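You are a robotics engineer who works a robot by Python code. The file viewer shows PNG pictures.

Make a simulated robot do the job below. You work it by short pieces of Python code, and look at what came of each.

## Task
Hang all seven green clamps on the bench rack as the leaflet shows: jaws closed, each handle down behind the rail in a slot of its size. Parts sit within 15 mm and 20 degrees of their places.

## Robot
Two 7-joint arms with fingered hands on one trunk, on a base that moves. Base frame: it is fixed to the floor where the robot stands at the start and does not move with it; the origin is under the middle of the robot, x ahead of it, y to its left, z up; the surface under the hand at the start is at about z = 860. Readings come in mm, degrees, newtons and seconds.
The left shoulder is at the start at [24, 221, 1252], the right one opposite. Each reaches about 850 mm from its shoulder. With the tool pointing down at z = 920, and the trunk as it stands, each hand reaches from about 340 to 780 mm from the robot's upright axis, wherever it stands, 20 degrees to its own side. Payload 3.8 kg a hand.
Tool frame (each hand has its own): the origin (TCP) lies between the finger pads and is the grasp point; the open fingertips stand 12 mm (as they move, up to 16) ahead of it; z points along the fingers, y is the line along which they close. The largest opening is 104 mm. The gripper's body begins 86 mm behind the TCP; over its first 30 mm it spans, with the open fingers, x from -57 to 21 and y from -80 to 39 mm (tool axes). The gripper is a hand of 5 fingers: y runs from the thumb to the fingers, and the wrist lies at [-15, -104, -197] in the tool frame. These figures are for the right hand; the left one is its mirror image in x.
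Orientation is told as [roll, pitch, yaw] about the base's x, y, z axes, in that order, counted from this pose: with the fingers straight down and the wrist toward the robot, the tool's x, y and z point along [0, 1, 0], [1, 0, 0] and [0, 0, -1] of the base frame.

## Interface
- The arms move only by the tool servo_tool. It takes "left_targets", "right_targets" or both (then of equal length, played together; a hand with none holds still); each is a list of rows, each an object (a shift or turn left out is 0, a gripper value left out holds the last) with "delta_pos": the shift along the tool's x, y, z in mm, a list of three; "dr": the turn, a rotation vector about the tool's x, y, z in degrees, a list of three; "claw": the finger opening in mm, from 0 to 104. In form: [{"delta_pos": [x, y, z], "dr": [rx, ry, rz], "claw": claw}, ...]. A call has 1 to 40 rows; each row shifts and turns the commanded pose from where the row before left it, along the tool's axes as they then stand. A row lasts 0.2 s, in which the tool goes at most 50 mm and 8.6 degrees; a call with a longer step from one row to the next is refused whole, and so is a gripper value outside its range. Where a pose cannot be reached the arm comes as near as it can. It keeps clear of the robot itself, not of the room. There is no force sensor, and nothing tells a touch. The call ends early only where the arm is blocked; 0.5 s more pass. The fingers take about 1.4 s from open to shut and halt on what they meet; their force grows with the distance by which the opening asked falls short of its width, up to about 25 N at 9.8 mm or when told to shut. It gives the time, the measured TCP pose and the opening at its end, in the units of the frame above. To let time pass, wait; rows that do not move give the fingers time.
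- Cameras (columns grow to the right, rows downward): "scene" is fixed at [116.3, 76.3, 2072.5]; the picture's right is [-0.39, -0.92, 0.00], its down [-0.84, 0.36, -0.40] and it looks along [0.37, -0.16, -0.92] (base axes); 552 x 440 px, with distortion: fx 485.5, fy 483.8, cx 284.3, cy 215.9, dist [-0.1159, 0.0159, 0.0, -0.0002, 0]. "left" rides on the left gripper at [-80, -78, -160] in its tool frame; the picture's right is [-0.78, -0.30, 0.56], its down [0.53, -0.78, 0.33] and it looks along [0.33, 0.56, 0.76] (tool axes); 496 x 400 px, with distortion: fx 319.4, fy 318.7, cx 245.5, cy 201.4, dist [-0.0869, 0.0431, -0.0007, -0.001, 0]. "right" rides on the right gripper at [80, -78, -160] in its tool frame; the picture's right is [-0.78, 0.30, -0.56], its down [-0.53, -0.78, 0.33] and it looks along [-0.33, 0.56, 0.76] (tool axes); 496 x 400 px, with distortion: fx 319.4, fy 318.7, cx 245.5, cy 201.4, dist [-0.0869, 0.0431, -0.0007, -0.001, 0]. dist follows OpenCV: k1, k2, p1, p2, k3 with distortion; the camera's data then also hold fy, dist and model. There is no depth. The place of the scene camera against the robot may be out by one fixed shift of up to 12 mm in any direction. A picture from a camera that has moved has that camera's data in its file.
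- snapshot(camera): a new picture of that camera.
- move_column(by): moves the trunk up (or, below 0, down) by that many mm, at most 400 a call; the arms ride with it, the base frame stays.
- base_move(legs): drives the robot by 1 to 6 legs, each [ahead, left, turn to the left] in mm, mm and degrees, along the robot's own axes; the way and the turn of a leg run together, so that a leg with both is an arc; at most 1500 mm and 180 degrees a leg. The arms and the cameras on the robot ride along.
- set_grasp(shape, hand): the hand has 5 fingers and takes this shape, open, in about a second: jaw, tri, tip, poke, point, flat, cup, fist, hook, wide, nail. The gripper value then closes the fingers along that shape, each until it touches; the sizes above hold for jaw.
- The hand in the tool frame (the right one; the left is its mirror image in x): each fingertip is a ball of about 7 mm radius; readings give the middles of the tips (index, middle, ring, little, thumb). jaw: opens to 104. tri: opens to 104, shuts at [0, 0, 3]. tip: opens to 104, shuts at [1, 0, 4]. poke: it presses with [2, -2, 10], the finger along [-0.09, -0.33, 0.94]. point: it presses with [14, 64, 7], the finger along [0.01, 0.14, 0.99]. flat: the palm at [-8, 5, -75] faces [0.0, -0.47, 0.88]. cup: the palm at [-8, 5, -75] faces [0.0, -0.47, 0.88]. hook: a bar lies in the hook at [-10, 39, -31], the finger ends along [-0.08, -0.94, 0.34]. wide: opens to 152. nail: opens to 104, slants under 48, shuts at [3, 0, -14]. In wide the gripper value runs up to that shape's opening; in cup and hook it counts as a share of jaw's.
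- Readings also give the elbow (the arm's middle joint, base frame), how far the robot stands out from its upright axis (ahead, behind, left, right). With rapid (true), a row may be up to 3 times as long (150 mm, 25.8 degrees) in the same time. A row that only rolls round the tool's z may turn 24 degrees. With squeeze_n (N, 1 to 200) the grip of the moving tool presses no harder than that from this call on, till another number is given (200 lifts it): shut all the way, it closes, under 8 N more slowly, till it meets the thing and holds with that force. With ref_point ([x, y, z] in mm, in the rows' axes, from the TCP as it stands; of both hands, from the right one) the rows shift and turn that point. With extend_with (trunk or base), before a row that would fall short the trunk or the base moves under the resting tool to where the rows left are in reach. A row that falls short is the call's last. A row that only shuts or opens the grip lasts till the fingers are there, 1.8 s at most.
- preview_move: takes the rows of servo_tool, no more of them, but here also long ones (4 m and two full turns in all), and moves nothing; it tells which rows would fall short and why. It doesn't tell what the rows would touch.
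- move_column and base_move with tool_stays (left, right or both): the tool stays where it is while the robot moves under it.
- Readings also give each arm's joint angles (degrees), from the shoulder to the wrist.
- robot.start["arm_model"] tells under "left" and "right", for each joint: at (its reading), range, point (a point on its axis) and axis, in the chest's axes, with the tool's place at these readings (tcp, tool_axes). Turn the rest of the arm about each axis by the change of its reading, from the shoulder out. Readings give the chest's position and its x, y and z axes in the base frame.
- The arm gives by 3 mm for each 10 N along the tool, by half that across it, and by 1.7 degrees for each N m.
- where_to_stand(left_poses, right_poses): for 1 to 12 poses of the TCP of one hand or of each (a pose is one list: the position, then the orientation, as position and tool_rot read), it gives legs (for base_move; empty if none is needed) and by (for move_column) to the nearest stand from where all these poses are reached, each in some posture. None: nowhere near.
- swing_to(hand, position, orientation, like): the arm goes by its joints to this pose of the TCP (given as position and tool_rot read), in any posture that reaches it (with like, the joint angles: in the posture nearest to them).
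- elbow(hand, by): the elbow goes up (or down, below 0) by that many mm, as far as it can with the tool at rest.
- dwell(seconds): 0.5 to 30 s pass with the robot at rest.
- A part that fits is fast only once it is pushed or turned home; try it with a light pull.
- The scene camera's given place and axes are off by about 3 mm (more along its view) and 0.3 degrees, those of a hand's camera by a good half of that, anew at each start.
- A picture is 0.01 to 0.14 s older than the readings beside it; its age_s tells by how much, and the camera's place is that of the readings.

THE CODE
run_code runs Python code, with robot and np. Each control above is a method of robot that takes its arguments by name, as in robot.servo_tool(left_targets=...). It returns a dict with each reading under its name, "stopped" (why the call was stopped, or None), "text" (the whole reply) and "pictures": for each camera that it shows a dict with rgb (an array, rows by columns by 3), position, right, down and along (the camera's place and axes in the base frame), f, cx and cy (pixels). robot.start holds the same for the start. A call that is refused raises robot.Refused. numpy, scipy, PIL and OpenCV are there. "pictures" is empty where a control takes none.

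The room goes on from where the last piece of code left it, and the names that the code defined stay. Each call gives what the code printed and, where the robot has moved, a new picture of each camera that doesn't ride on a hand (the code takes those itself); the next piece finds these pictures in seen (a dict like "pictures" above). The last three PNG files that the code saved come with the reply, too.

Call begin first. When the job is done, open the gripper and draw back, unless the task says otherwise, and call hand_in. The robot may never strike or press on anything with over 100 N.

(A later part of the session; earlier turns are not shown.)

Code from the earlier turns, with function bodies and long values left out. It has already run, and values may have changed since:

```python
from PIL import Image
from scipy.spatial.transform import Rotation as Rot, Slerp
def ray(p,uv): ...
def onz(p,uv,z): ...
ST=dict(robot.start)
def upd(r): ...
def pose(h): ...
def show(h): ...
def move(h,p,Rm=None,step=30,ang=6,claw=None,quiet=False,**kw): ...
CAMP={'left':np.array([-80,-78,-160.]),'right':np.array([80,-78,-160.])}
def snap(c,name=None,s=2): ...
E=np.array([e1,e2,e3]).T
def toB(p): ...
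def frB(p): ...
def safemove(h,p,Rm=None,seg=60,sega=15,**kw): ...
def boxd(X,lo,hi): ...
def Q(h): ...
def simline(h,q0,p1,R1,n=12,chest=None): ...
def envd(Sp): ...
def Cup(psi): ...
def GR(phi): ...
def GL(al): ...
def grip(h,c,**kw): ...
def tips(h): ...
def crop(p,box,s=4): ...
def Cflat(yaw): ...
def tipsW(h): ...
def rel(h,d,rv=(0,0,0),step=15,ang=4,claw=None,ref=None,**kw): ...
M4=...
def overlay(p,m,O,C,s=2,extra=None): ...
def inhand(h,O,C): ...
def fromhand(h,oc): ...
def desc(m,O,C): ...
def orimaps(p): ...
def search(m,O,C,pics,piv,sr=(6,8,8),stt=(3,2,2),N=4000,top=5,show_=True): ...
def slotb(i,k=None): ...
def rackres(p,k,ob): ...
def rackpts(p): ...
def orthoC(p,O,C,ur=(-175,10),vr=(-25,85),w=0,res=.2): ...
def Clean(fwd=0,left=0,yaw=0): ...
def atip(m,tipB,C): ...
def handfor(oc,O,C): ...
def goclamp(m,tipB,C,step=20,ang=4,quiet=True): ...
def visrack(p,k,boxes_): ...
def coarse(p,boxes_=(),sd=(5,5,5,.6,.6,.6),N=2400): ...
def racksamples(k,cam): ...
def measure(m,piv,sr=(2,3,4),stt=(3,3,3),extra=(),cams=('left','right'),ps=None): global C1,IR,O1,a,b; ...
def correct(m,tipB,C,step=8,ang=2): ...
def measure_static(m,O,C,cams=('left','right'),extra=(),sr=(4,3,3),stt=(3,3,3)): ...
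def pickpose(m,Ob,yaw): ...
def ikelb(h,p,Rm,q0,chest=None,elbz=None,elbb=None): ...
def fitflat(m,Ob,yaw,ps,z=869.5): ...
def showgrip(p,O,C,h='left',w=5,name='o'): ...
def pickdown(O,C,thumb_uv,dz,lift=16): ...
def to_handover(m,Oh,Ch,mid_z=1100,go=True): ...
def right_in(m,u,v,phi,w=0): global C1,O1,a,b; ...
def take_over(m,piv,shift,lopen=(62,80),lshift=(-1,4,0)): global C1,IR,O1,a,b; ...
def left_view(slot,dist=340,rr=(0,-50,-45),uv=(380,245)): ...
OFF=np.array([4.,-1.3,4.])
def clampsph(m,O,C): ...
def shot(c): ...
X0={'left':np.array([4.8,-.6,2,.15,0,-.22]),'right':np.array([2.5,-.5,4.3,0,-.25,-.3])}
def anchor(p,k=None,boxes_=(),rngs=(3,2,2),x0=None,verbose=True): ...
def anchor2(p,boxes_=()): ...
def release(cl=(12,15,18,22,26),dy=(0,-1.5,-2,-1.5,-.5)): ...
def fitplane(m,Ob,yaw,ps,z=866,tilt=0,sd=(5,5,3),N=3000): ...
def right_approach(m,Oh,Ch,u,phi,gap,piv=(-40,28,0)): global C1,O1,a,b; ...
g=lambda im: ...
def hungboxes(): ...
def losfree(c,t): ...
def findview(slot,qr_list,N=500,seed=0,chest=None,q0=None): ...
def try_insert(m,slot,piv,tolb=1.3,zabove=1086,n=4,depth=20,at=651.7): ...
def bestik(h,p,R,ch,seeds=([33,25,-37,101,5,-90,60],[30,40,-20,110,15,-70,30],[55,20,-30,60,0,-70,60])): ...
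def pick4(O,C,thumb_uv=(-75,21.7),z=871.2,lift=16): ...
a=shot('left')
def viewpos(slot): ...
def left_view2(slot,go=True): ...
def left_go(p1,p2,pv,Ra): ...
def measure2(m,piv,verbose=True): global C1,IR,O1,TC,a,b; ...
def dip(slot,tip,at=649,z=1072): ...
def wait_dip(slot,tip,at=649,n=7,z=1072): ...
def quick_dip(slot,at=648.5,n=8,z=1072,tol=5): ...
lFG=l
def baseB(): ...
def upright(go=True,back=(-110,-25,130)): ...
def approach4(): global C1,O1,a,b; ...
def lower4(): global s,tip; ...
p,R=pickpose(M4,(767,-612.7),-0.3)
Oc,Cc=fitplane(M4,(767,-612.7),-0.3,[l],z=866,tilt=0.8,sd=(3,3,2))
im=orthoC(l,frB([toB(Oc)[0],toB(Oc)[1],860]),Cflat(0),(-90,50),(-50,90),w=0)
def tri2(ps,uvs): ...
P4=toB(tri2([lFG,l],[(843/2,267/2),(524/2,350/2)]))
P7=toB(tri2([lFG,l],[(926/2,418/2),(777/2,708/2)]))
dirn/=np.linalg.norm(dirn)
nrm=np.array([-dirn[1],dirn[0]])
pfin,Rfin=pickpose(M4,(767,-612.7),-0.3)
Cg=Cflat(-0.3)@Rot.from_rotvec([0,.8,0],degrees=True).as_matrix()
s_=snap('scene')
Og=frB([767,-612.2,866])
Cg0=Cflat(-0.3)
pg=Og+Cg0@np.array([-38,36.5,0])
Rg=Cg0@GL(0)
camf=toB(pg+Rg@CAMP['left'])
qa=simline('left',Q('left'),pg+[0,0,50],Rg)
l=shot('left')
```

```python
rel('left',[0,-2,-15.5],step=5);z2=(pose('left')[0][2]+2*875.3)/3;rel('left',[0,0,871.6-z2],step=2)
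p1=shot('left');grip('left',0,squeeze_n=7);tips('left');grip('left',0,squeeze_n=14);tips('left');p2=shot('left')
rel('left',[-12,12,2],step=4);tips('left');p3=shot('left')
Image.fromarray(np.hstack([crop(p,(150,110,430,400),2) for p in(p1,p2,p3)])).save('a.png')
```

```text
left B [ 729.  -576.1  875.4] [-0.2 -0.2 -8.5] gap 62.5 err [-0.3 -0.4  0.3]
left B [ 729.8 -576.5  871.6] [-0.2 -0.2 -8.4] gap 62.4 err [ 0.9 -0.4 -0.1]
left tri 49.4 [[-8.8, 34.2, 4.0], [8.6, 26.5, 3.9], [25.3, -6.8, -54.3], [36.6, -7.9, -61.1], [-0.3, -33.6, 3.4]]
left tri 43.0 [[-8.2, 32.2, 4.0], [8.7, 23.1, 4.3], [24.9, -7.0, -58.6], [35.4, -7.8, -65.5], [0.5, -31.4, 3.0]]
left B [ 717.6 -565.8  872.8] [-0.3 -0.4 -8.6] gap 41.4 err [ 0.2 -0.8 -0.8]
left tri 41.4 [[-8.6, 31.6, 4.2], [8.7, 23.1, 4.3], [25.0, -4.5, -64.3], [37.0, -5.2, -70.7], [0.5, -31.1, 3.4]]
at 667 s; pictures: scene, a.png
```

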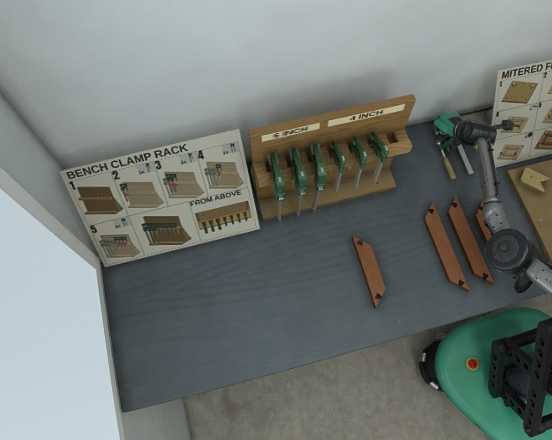

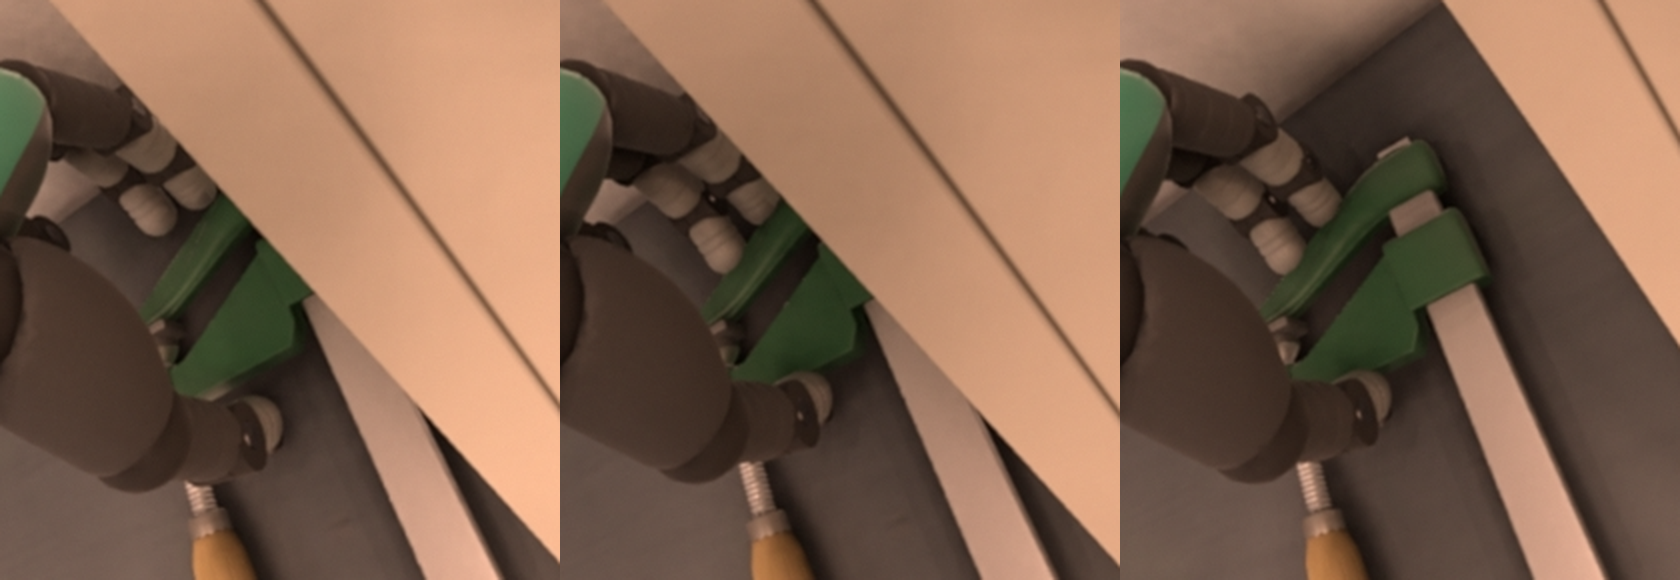

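```python
rel('left',[-20,70,0],step=10);rel('left',[0,0,-1.3],step=2);tips('left')
grip('left',62);rel('left',[0,0,30],step=8)
l=shot('left');Oc,Cc=fitplane(M4,(735,-530),0,[l],z=866,tilt=0.8,sd=(4,4,3))
yw=np.degrees(np.arctan2(*(E.T@Cc)[[1,0],0]));p,R=pickpose(M4,toB(Oc)[:2],yw)
move('left',p+[0,0,40],R,step=10,ang=4)
l=shot('left');Oc,Cc=fitplane(M4,toB(Oc)[:2],yw,[l],z=866,tilt=0.8,sd=(2,2,1.5))
print(((tipsW('left')-Oc)@Cc).round(1).tolist())
Image.fromarray(showgrip(l,Oc,Cc)).save('a.png');Image.fromarray(overlay(l,M4,Oc,Cc,2)).save('b.png')
```

```text
left B [ 697.3 -493.8  875.9] [-0.1  0.  -8.5] gap 41.0 err [-0.3  2.1  3.1]
left B [ 696.2 -494.5  872.7] [-0.1  0.  -8.5] gap 41.2 err [-1.1 -0.8 -1.9]
left tri 41.2 [[-8.1, 30.3, 4.4], [8.7, 23.1, 4.3], [25.2, -4.1, -65.2], [37.0, -5.2, -70.7], [2.0, -31.4, 3.2]]
left B [ 696.5 -494.6  903.7] [-0.1  0.1 -8.5] gap 63.0 err [0.6 0.1 1.2]
plane z 866 fit [ 730.  -531.8   -4.1] score 70.7/107
left [ 616.  -595.8  911. ] [ 0.  -0.2 -0.2] gap 63.0 q [ 53.   28.1 -41.   63.6  30.1 -62.   29.3] elb [ 205.9 -454.8 1099.9] t 673.7
   err [-0.4 -0.9 -0.5] 0.2
plane z 866 fit [ 730.5 -531.8   -4.2] score 65.1/106
[[-0.5, 25.0, 41.4], [-3.6, 42.1, 42.1], [-52.5, 49.2, 98.6], [-56.3, 59.1, 105.5], [-76.2, 18.1, 40.8]]
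at 674 s; pictures: scene, a.png, b.png
```

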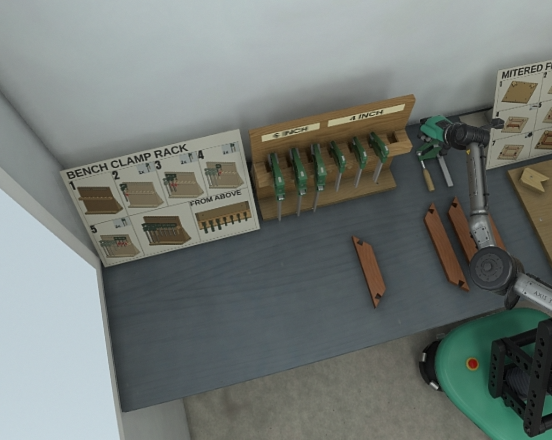

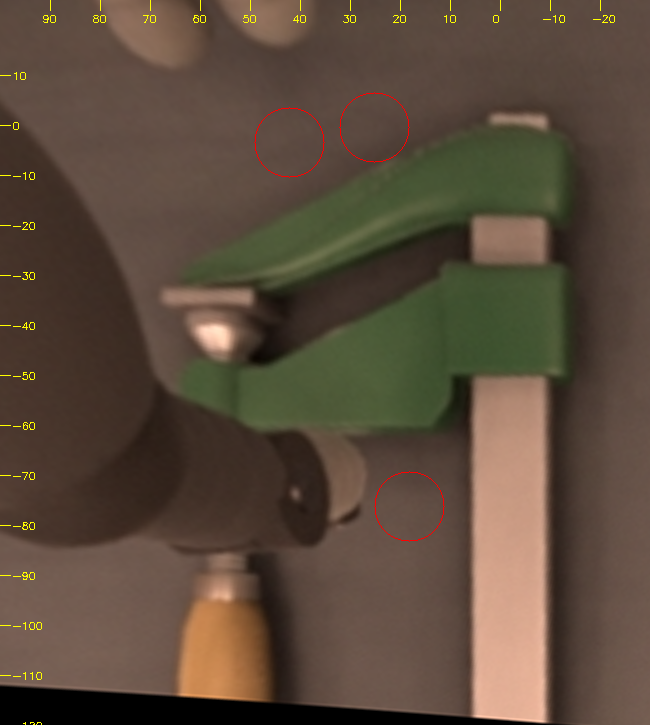

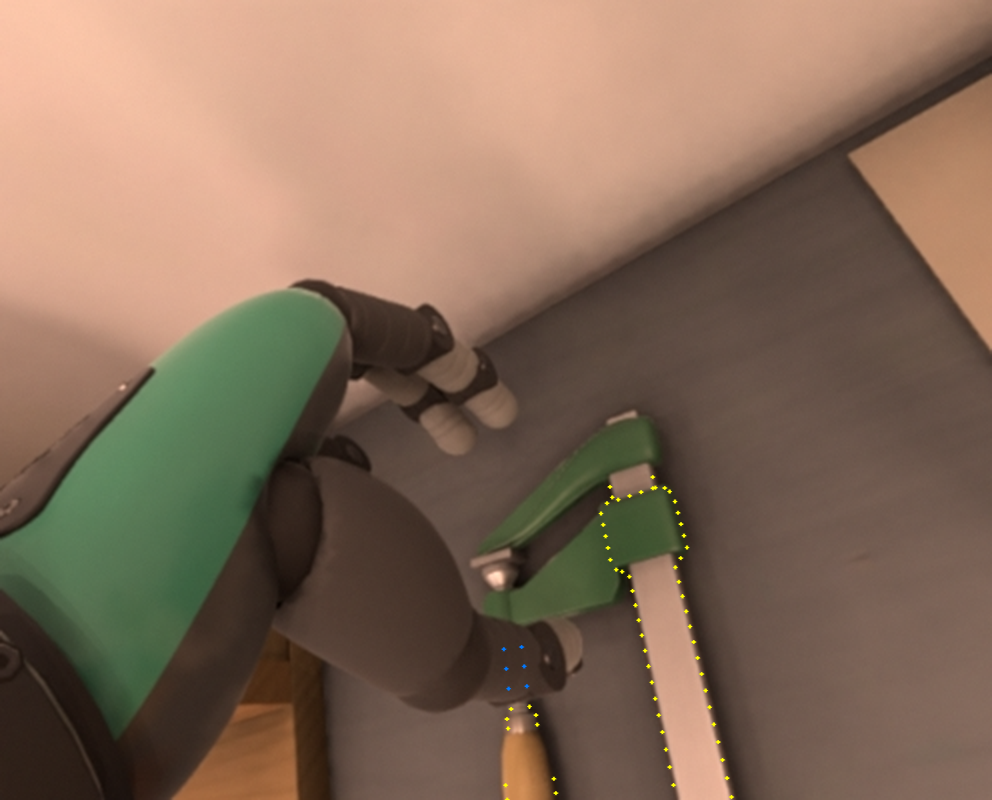

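```python
_envd=envd
def envd(Sp):
    D=_envd(Sp);X=Sp[:,:3]@E;r=Sp[:,3];pl=(-(X[:,0]-598)*.88+(X[:,2]-865)*.48)
    D['leaf2']=(np.maximum(pl,boxd(X,[595,-1100,860],[800,-638,1125]))-r).min();D['leaf']=(np.maximum(pl,boxd(X,[595,25,860],[800,460,1125]))-r).min();return D
pick4(Oc,Cc,thumb_uv=(-75,22.5))
IL=upright(go=False,back=(-110,-10,130))
```

```text
left B [ 696.  -498.4  888.3] [ 0.  -0.1 -0.3] gap 63.0 err [ 0.6  0.3 -1.7]
left B [ 695.  -498.8  875.4] [ 0.  -0.1 -0.3] gap 63.0 err [-0.9 -0.4  1. ]
left B [ 696.8 -498.   871.7] [ 0.  -0.1 -0.3] gap 63.0 err [1.8 0.9 0.4]
[[2.7, 30.2, 2.1], [-0.4, 47.3, 2.8], [-73.1, 23.4, 1.6]]
left tri 49.7 [[-8.8, 31.7, 3.6], [8.3, 30.8, 4.2], [25.3, -7.1, -54.3], [35.8, -8.6, -61.3], [-0.2, -33.0, 2.7]]
left tri 42.7 [[-9.0, 28.9, 4.5], [8.9, 25.2, 4.0], [25.2, -7.1, -57.2], [36.0, -7.9, -64.0], [-0.7, -31.3, 2.9]]
left B [ 696.9 -496.6  885.8] [ 0.  -0.2 -0.2] gap 37.6 err [ 0.3  1.7 -2.1]
left tri 37.6 [[-9.0, 28.9, 4.5], [9.5, 24.1, 4.0], [24.8, -5.5, -65.0], [36.7, -6.0, -70.2], [0.2, -29.6, 3.5]]
left line: q [ 53.   31.2 -39.2  70.3  31.4 -67.4  29.5] err 0.1 margin 48 clear (-1, 'table') elbow [ 263.9 -407.7 1103. ]
left line: q [ 44.2  44.9 -33.5 102.9  35.8 -83.5  39.7] err 0.0 margin 32 clear (59, 'table') elbow [ 212.5 -348.5 1104.3]
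left line: q [ 11.8  56.6 -12.6 128.   42.7 -34.8  40.5] err 0.0 margin 16 clear (81, 'leaf2') elbow [ 104.  -303.7 1091.7]
left line: q [ 39.6  51.6 -56.   94.   33.3  50.1  46.9] err 0.1 margin 17 clear (102, 'table') elbow [ 183.  -329.9 1100.7]
armarm [241, 245, 183]
at 680 s; pictures: scene, a.png
```

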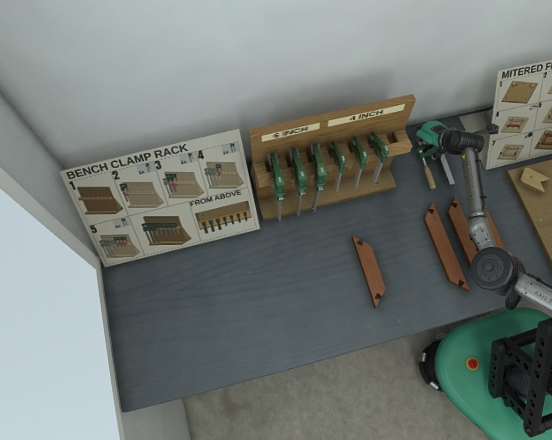

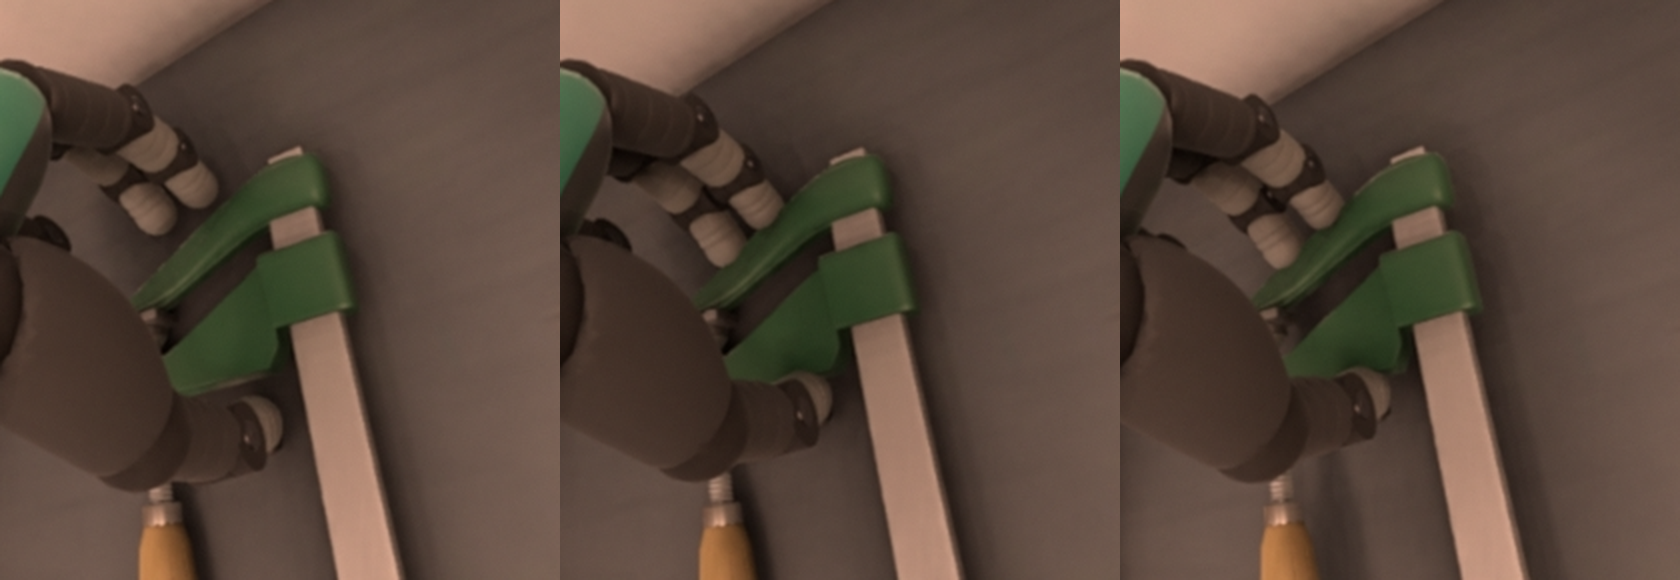

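```python
IL=upright(back=(-110,-10,130))
B=baseB();r=upd(robot.base_move(legs=[[float(-50-B[0]),0,0],[0,float(-412-B[1]),0]]));print(baseB(),ST['robot x, y, heading']);show('left');show('right');tips('left')
O1,C1=fromhand('left',IL);desc(M4,O1,C1);Oh=O1.copy();Ch=Cup(22)
qa=simline('right',Q('right'),Oh+Ch@np.array([-45,-70,-90]),Ch@GR(5));qb=simline('right',qa,Oh+Ch@np.array([-45,-58,0]),Ch@GR(0));qc=simline('right',qb,Oh+Ch@np.array([-45,10,0]),Ch@GR(-8))
```

```text
left line: q [ 53.   31.2 -39.2  70.3  31.4 -67.4  29.5] err 0.1 margin 48 clear (-1, 'table') elbow [ 263.9 -407.7 1103. ]
left line: q [ 44.2  44.9 -33.5 102.9  35.8 -83.5  39.7] err 0.0 margin 32 clear (59, 'table') elbow [ 212.5 -348.5 1104.3]
left line: q [ 11.8  56.6 -12.6 128.   42.7 -34.8  40.5] err 0.0 margin 16 clear (81, 'leaf2') elbow [ 104.  -303.7 1091.7]
left line: q [ 39.6  51.6 -56.   94.   33.3  50.1  46.9] err 0.1 margin 17 clear (102, 'table') elbow [ 183.  -329.9 1100.7]
armarm [241, 245, 183]
left [ 441.1 -675.4 1099.9] [-25.8 -34.8 -15.5] gap 36.5 q [ 11.7  58.3 -13.4 128.3  41.8 -33.1  42.6] elb [  59.9 -310.6 1102.1] t 686.2
   err [-1.   0.1 -0.1] 0.3
left [ 442.8 -743.7 1144.6] [-90.6 -78.1  14.6] gap 36.0 q [ 36.7  50.2 -51.7  94.3  30.   48.8  48.9] elb [ 130.9 -353.8 1090.8] t 689.3
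   err [ 0.5 -0.9  2.6] 0.2
left tri 36.0 [[-9.4, 28.6, 4.1], [7.2, 24.1, 3.3], [25.0, -4.0, -66.4], [36.7, -6.0, -70.2], [0.7, -30.3, 2.0]]
[ -52.7 -418.3    0. ] [-111.1, -406.7, -7.6]
left [ 411.4 -389.7 1143.4] [-89.9 -78.1  14. ] gap 36.0 q [ 36.7  50.3 -51.7  94.4  30.1  48.7  48.9] elb [  97.9   -2.7 1093.4] t 692.6
right [ 369.3 -630.3 1137.6] [-75.4   0.   92.1] gap 18.4 q [ 17.4  66.7 -17.1 128.   83.8 -25.1 -93.6] elb [ -96.2 -900.9 1139.5] t 692.6
left tri 36.0 [[-8.0, 28.4, 4.0], [9.1, 23.8, 4.5], [25.0, -4.0, -66.4], [36.7, -6.0, -70.2], [1.7, -30.7, 3.0]]
O [ 437.5 -339.  1181.4] tip [ 490.4 -317.4 1019. ] lean fwd -0.1 left -0.1 yaw 22.2
right line: q [ 21.6  51.4 -30.7 132.6  70.  -23.6 -98.5] err 0.0 margin 11 clear (165, 'table') elbow [  60.2 -859.7 1075.7]
right line: q [ 18.8  30.1 -37.9 132.3  41.5 -30.2 -91.8] err 0.0 margin 11 clear (123, 'table') elbow [  67.6 -771.7 1006.2]
right line: q [  30.9   28.2  -46.5  116.    49.7  -15.  -101.6] err 0.1 margin 13 clear (103, 'table') elbow [ 117.1 -759.4 1025.1]
at 693 s; pictures: scene
```

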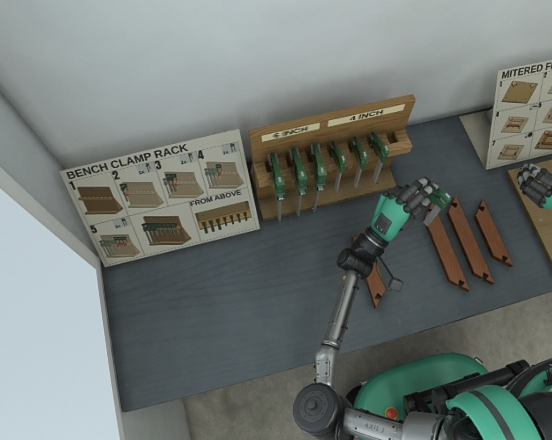

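```python
approach4()
```

```text
right [ 337.9 -502.6 1136.9] [-85.1  -0.3 103.7] gap 29.9 q [ 21.1  52.4 -30.6 133.1  70.6 -22.5 -98.4] elb [ -63.1 -861.4 1082.5] t 695.4
   err [-1.2 -1.1  0.5] 0.4
right [ 329.7 -411.7 1134.2] [-89.9   0.3 104.2] gap 29.9 q [ 19.1  31.5 -38.  132.6  42.4 -29.6 -91.6] elb [ -39.9 -776.4 1008.7] t 697.0
   err [ 0.6 -0.5 -2.2] 0.4
score 114/156 O [ 434.6 -342.7 1179.1] tip [ 484.9 -320.4 1015.9] lean fwd 0.8 left -0.3 yaw 22.3
left tips in clamp [[-5.7, 27.3, 1.0], [-13.3, 43.5, 0.8], [-65.2, 24.7, 1.4]]
score 96/124 O [ 434.4 -342.8 1180.4] tip [ 484.8 -319.5 1017.5] lean fwd 0.7 left -0.5 yaw 22.8
[[-51.6, 14.4, 24.2], [-34.3, 13.5, 25.2], [-17.9, 7.2, 25.8], [-6.1, -7.7, 28.1], [-46.4, 12.6, -21.0]]
score 65/95 O [ 432.1 -345.2 1179.6] tip [ 484.5 -320.  1017.5] lean fwd -0.0 left -1.1 yaw 22.8
right tips in clamp [[-51.1, 16.7, 25.2], [-33.9, 16.0, 26.3], [-45.7, 14.9, -20.0]]
right [ 390.6 -395.5 1133.8] [-97.5  -0.7 104.1] gap 29.9 q [  30.    29.3  -46.3  117.4   49.6  -14.8 -100.5] elb [   6.4 -768.8 1024.6] t 699.4
at 699 s; pictures: scene, a.png
```

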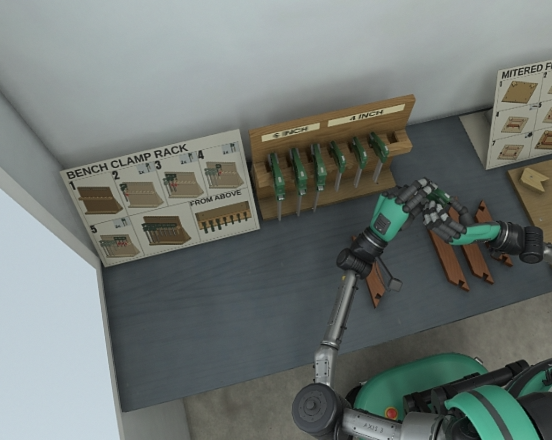

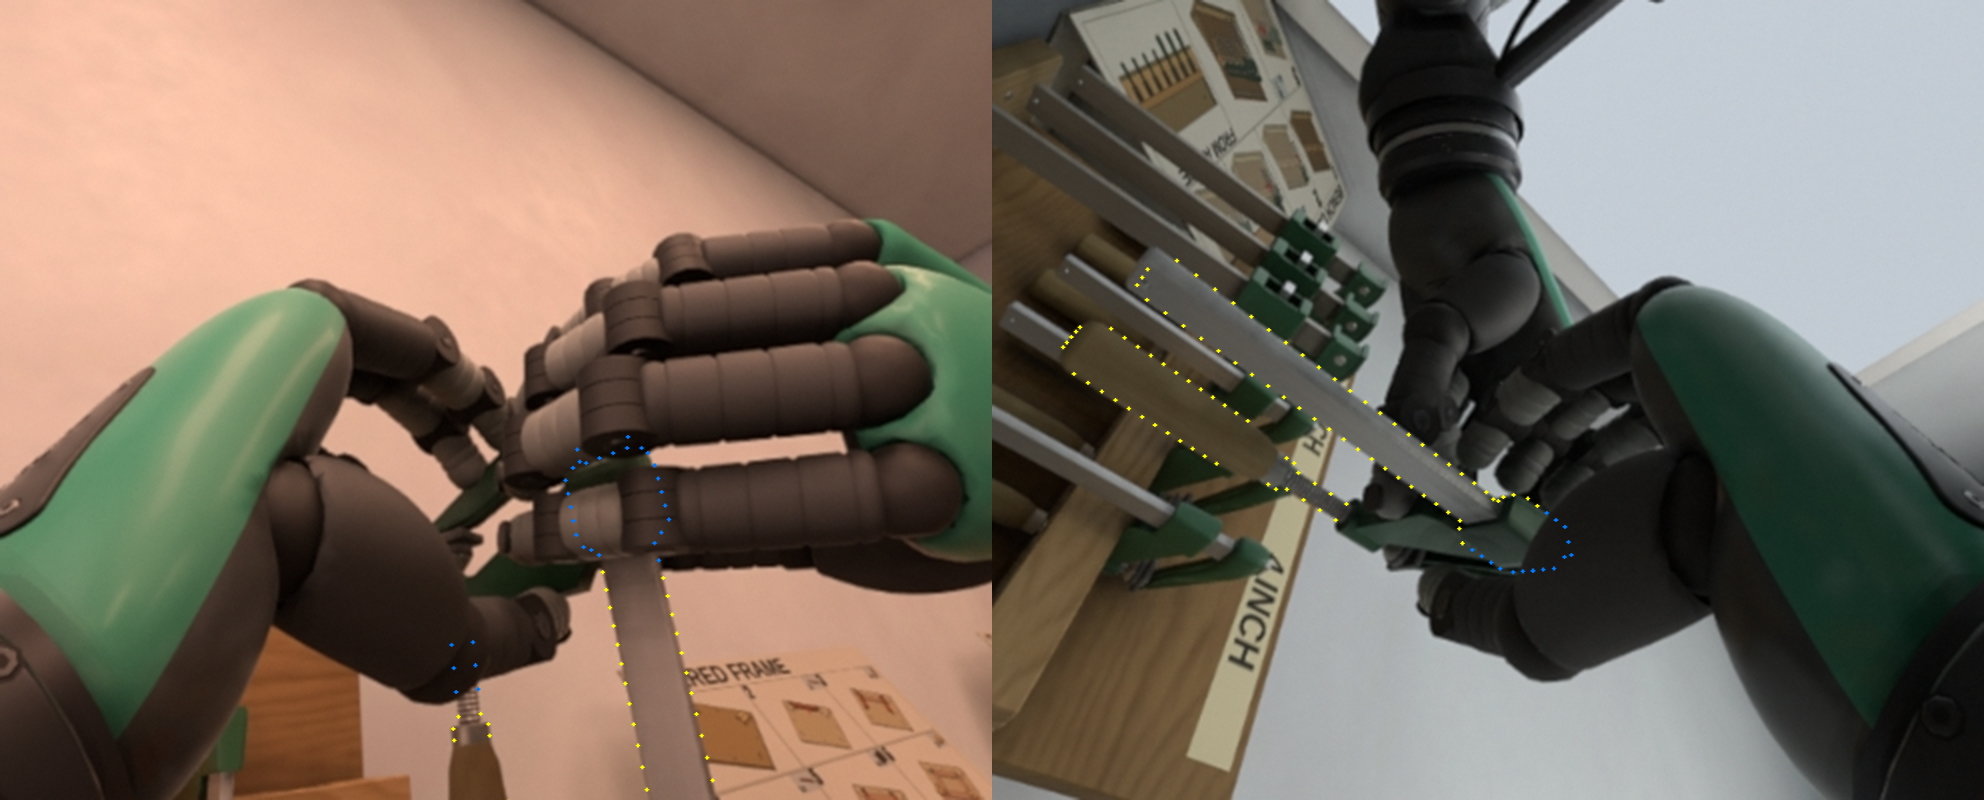

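```python
take_over(M4,(-45,16,0),(-1.0,2.3,-1),lopen=(48,68),lshift=(-2,3,0))
IR=inhand('right',O1,C1)
p1,p2,pv,Ra,qq=left_view2(7)
```

```text
right B [ 444.5 -336.8 1132.3] [-97.6  -0.7 104.1] gap 29.9 err [-0.4 -0.3 -0.5]
right jaw 1.1 [[5.7, 6.1, 4.9], [-10.2, 7.2, 3.8], [-28.6, 6.7, 0.5], [-44.1, 4.9, -12.3], [0.7, -12.2, 2.6]]
score 94/118 O [ 434.3 -345.4 1180.6] tip [ 480.2 -314.9 1017.6] lean fwd 1.9 left -2.3 yaw 25.1
left B [ 464.3 -324.3 1143.2] [-90.7 -78.   14.8] gap 67.1 err [0.9 0.7 1.2]
706.0 [  6.    8.4   5.2 -10.7   6.8   4.3   2.2 -10.2   2. ] score 71/89 O [ 433.6 -352.4 1180.2] tip [ 473.2 -305.3 1019.4] lean fwd 4.9 left -9.9 yaw 19.9
707.2 [  5.3   7.8   5.  -10.7   6.8   4.3   0.9 -11.4   1.7] score 72/89 O [ 429.8 -356.3 1176.9] tip [ 476.6 -303.2 1020. ] lean fwd 2.4 left -12.2 yaw 19.2
708.4 [  5.3   7.8   5.  -10.7   6.8   4.3   0.9 -11.4   1.7] score 72/89 O [ 429.9 -356.2 1176.9] tip [ 476.6 -303.3 1020. ] lean fwd 2.4 left -12.2 yaw 19.2
score 94/112 O [ 434.5 -349.8 1179.9] tip [ 476.9 -303.3 1019.7] lean fwd 4.0 left -9.9 yaw 19.2
left tips in clamp [[2.8, 36.2, 11.2], [-0.9, 52.7, 11.8], [-78.9, 28.9, -4.5]]
[[-53.4, 19.6, 6.0], [-37.7, 16.8, 7.7], [-21.1, 10.1, 8.5], [-7.6, -4.7, 7.9], [-46.1, 16.8, -12.4]]
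left line: q [ 31.4  61.7 -49.   96.9  33.1  56.6  51.9] err 0.1 margin 47 clear (69, 'hung1') elbow [  61.8   49.9 1121.5]
left line: q [ 19.1  80.6 -37.4 111.4  57.2  44.8  29.7] err 0.0 margin 33 clear (72, 'hung0') elbow [   9.7   88.3 1195. ]
left line: q [ 18.8  64.8 -26.5 116.5  98.2  20.2 -29.6] err 0.0 margin 28 clear (47, 'hung0') elbow [  31.8   62.  1127.7]
[30, 101, 87]
at 708 s; pictures: scene, a.png
```

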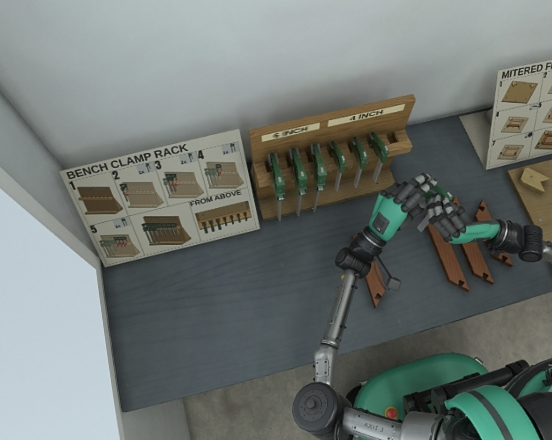

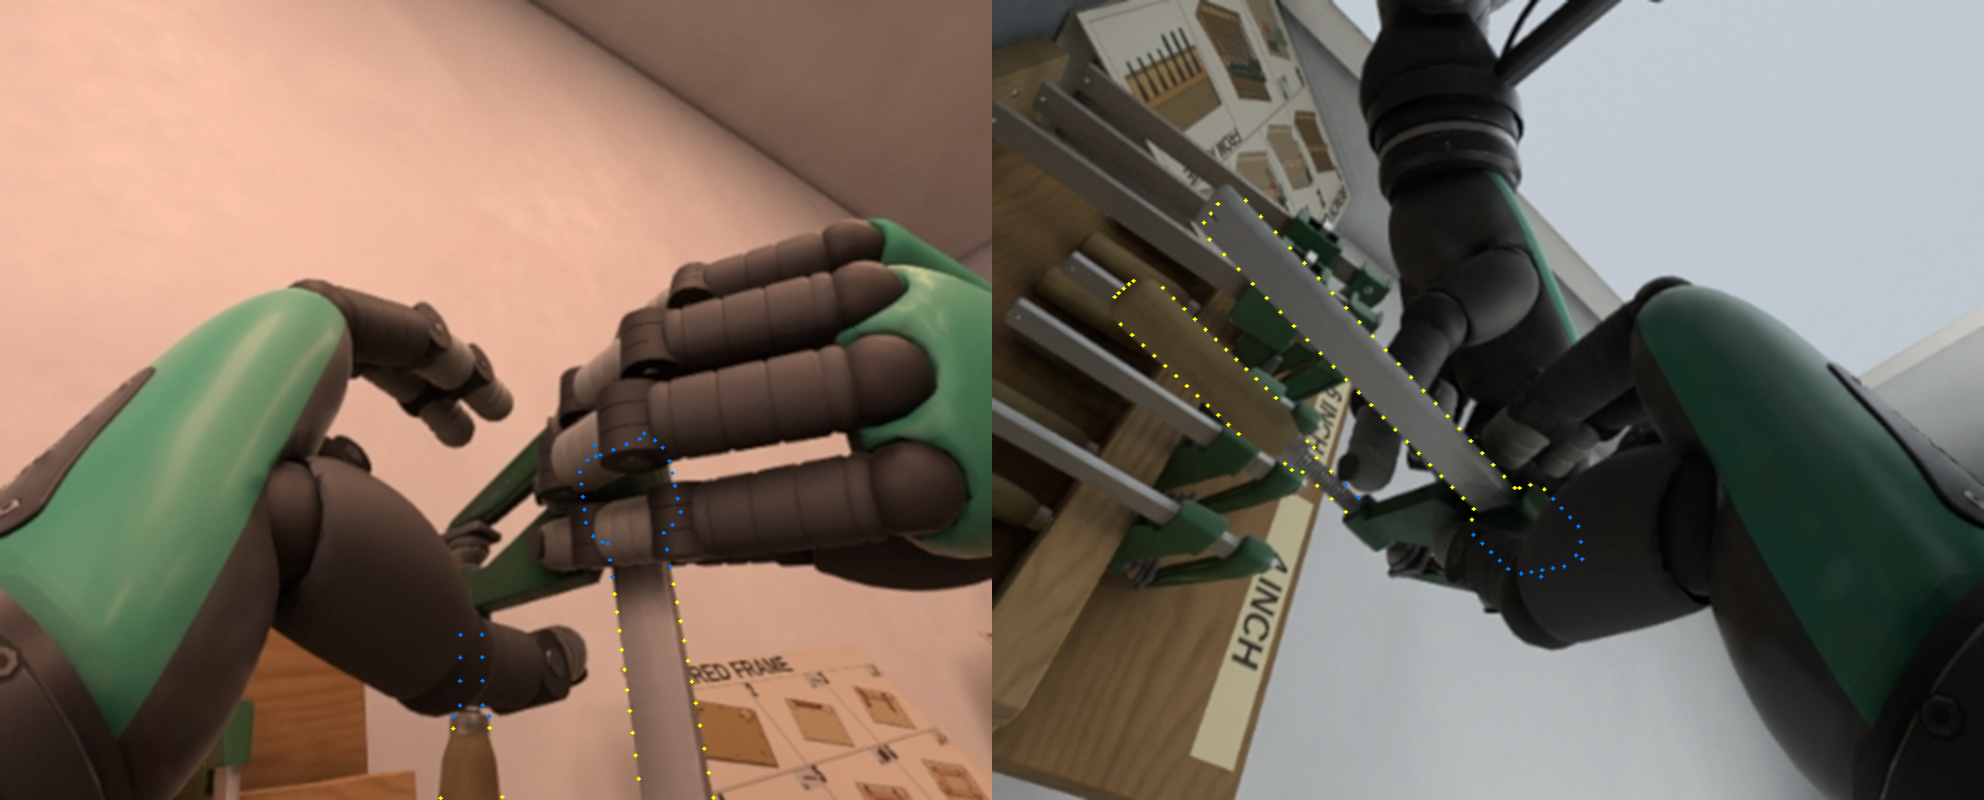

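```python
left_go(p1,p2,pv,Ra)
b=shot('right');O1,C1=fromhand('right',IR);O1,C1=search(M4,O1,C1,[b],(-45,15,0),sr=(2,3,2),stt=(1.,1.,1.));IR=inhand('right',O1,C1);tips('right')
print('IR',IR[0],Rot.from_matrix(IR[1]@GR(0)).as_rotvec(degrees=True))
goclamp(M4,np.array([545,slotb(7)-15,1110])-OFF,Clean(3,0,7));tips('right')
goclamp(M4,np.array([642,slotb(7),1102])-OFF,Clean(0,0,3));tips('right');show('right')
tip=measure(M4,(-45,15,0))
```

```text
left [ 414.9 -247.  1173.4] [-48.9 -76.   -6. ] gap 67.6 q [ 17.4  80.5 -35.4 111.6  56.8  44.2  29.9] elb [  18.3   88.7 1197.4] t 710.9
   err [-0.8 -0.8  1.4] 0.3
left [ 475.2 -273.2 1174.6] [-21.3 -72.1 -12.9] gap 67.6 q [ 17.6  64.3 -25.5 116.4  96.7  20.2 -28.3] elb [  36.8   55.9 1126.6] t 712.4
   err [-1.8  1.9 -2.4] 0.4
score 69/89 O [ 429.3 -355.7 1178.2] tip [ 474.8 -311.5 1018.2] lean fwd 2.6 left -8.4 yaw 21.2
right jaw 0.8 [[6.5, 7.1, 4.8], [-10.0, 6.4, 4.3], [-28.0, 5.0, -0.2], [-43.6, 3.0, -12.3], [0.4, -11.3, 3.0]]
IR [-47.7 -11.2 -14.5] [1.5 6.7 8.3]
right jaw 0.8 [[6.5, 7.1, 4.8], [-10.0, 6.4, 4.3], [-28.0, 5.0, -0.2], [-42.1, 2.9, -12.4], [0.4, -11.3, 3.0]]
right jaw 0.8 [[6.5, 7.1, 4.8], [-10.0, 6.4, 4.3], [-28.0, 5.0, -0.2], [-42.1, 2.9, -12.4], [0.4, -11.3, 3.0]]
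right [ 551.1 -400.8 1216.1] [-96.9   8.4  85.9] gap 0.8 q [ 54.3   8.9 -45.1  88.8  22.3 -29.7 -81.1] elb [ 118.  -686.7 1084.7] t 715.5
left anchor 66/69 [3.2, 2.2, 2.7, 0.1, -0.1, 0.1] right anchor 99/110 [2.5, 3.6, 4.0, 0.0, -0.4, -0.4] score 148/169 O [ 590.7 -318.4 1267.3] tip [ 643.7 -321.  1103.6] lean fwd 1.3 left 1.6 yaw 2.0
IR [-47.1  -7.8  -8.3] [1.9 8.7 6.8]
at 715 s; pictures: scene, a.png
```

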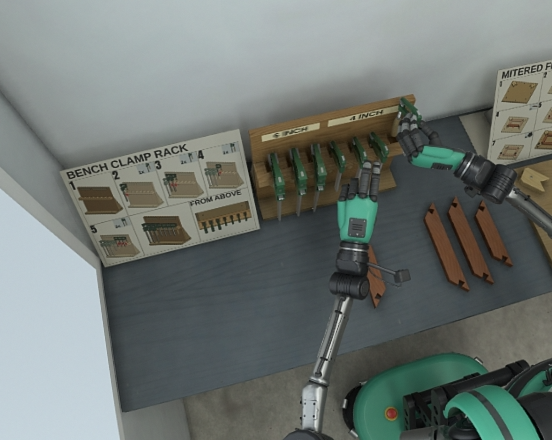

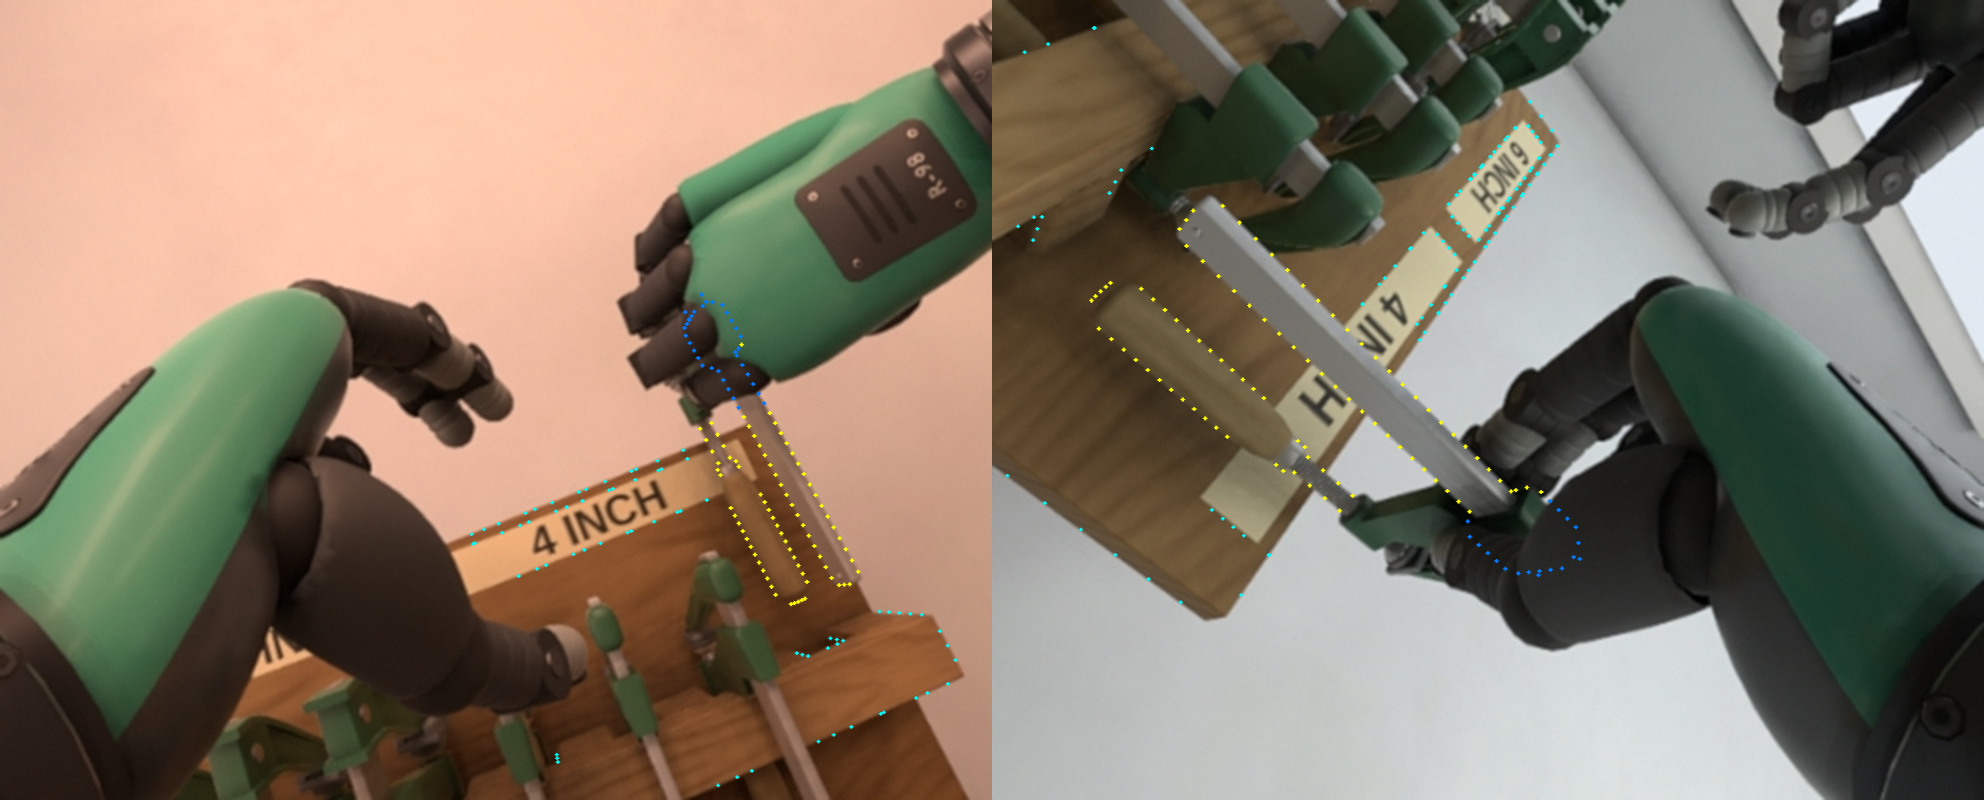

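```python
X0['left']=np.array([3.8,1.8,2.6,.1,-.1,0.05]);X0['right']=np.array([2.5,2.8,4.3,0,-.4,-.3])
correct(M4,[651,slotb(7),1086],Clean(0,0,5))
tip,ok=quick_dip(7,at=651,n=4,tol=3.5);print(ok,a['corr'],b['corr'])
Image.fromarray(crop(a,(340,230,470,350),7)).save('b.png')
```

```text
right B [ 606.9 -328.5 1197.5] [-98.4   6.7  88.8] gap 0.9 err [-0.  -0.7 -0. ]
t 716.3 score 146/169 O [ 593.3 -330.7 1247.8] tip [ 652.1 -319.7 1086.4] lean fwd -0.8 left -2.0 yaw 5.3
    IRrot [1.8 7.9 8.6] contacts [[-51.7, 20.2], [-35.6, 17.0], [-43.4, 17.8]] idx x 6.4
t 716.8 score 147/169 O [ 593.4 -330.6 1247.9] tip [ 652.1 -319.4 1086.5] lean fwd -0.8 left -2.1 yaw 5.4
    IRrot [1.7 7.9 8.6] contacts [[-51.8, 20.3], [-35.6, 17.1], [-43.4, 17.8]] idx x 6.4
t 717.3 score 148/169 O [ 593.7 -330.5 1247.9] tip [ 652.  -319.5 1086.2] lean fwd -0.6 left -2.0 yaw 5.4
    IRrot [1.7 8.  8.5] contacts [[-51.6, 20.0], [-35.5, 16.8], [-43.2, 17.5]] idx x 6.4
t 717.8 score 147/169 O [ 593.6 -330.7 1248. ] tip [ 652.  -319.5 1086.4] lean fwd -0.7 left -2.1 yaw 5.4
    IRrot [1.8 8.  8.6] contacts [[-51.7, 20.2], [-35.6, 17.0], [-43.4, 17.7]] idx x 6.4
False [ 3.2  2.2  2.6  0.1 -0.2  0.1] [ 1.4  2.3  4.4  0.1 -0.5 -0.4]
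at 718 s; pictures: scene, a.png, b.png
```

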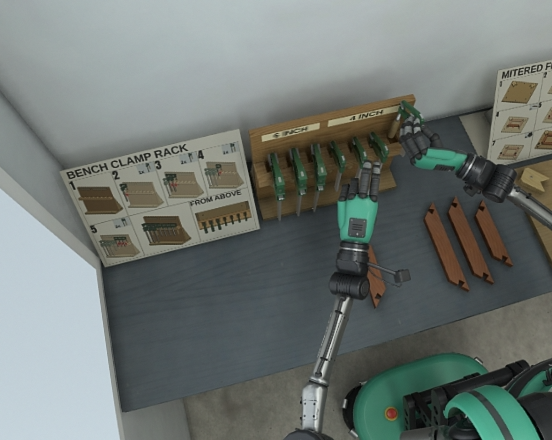

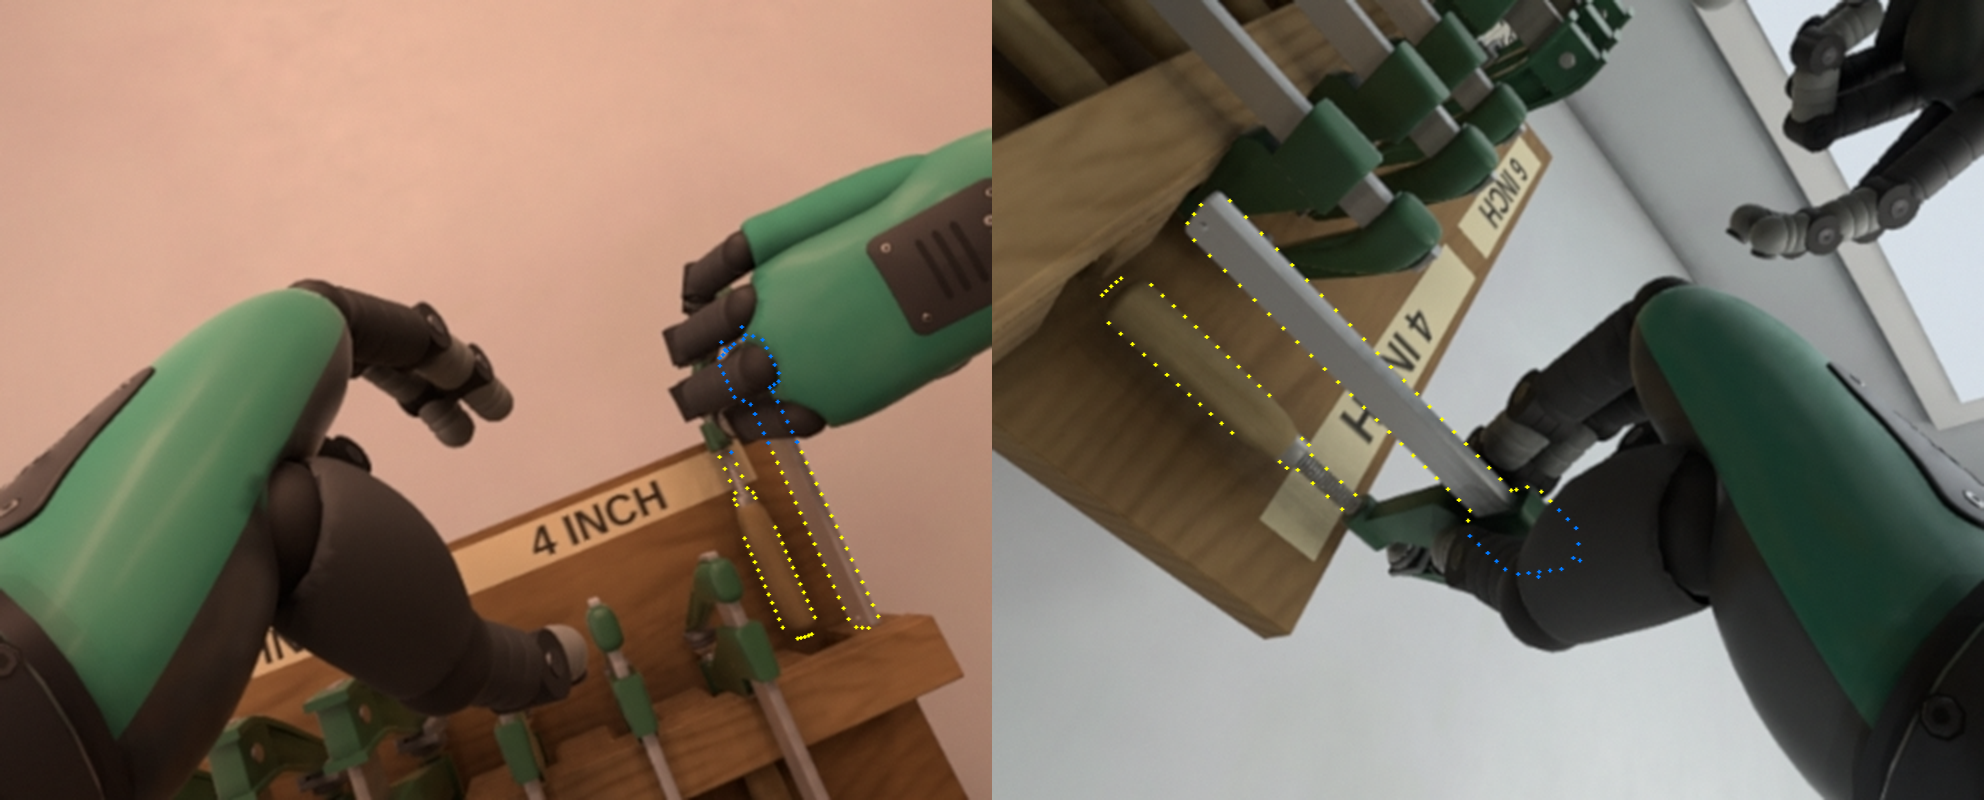

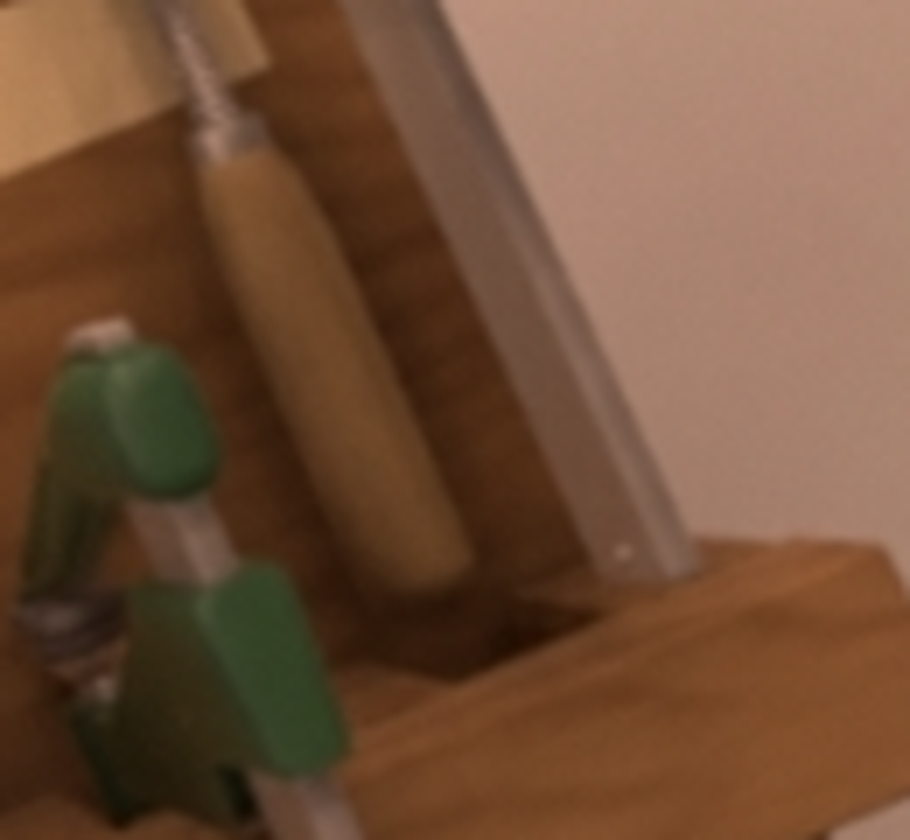

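```python
correct(M4,[651,slotb(7),1086],Clean(-0.3,-0.5,5))
tip,ok=quick_dip(7,at=651,n=3,tol=3.5);print(ok)
Image.fromarray(crop(a,(340,230,470,350),7)).save('b.png')
```

```text
right B [ 607.4 -329.8 1197.8] [-97.8   8.1  88.3] gap 0.8 err [0.7 0.  0.2]
t 718.9 score 148/168 O [ 594.  -330.4 1247.4] tip [ 649.9 -325.1 1084.7] lean fwd 0.3 left -0.2 yaw 4.7
    IRrot [1.8 8.6 8.2] contacts [[-51.2, 21.3], [-35.1, 18.0], [-43.0, 18.8]] idx x 6.4
t 719.9 score 146/165 O [ 595.6 -329.3 1235.1] tip [ 651.  -323.4 1072.2] lean fwd 0.4 left -0.4 yaw 4.7
    IRrot [1.8 8.8 8.4] contacts [[-51.7, 20.0], [-35.6, 16.6], [-43.4, 17.5]] idx x 6.4
True
at 720 s; pictures: scene, a.png, b.png
```

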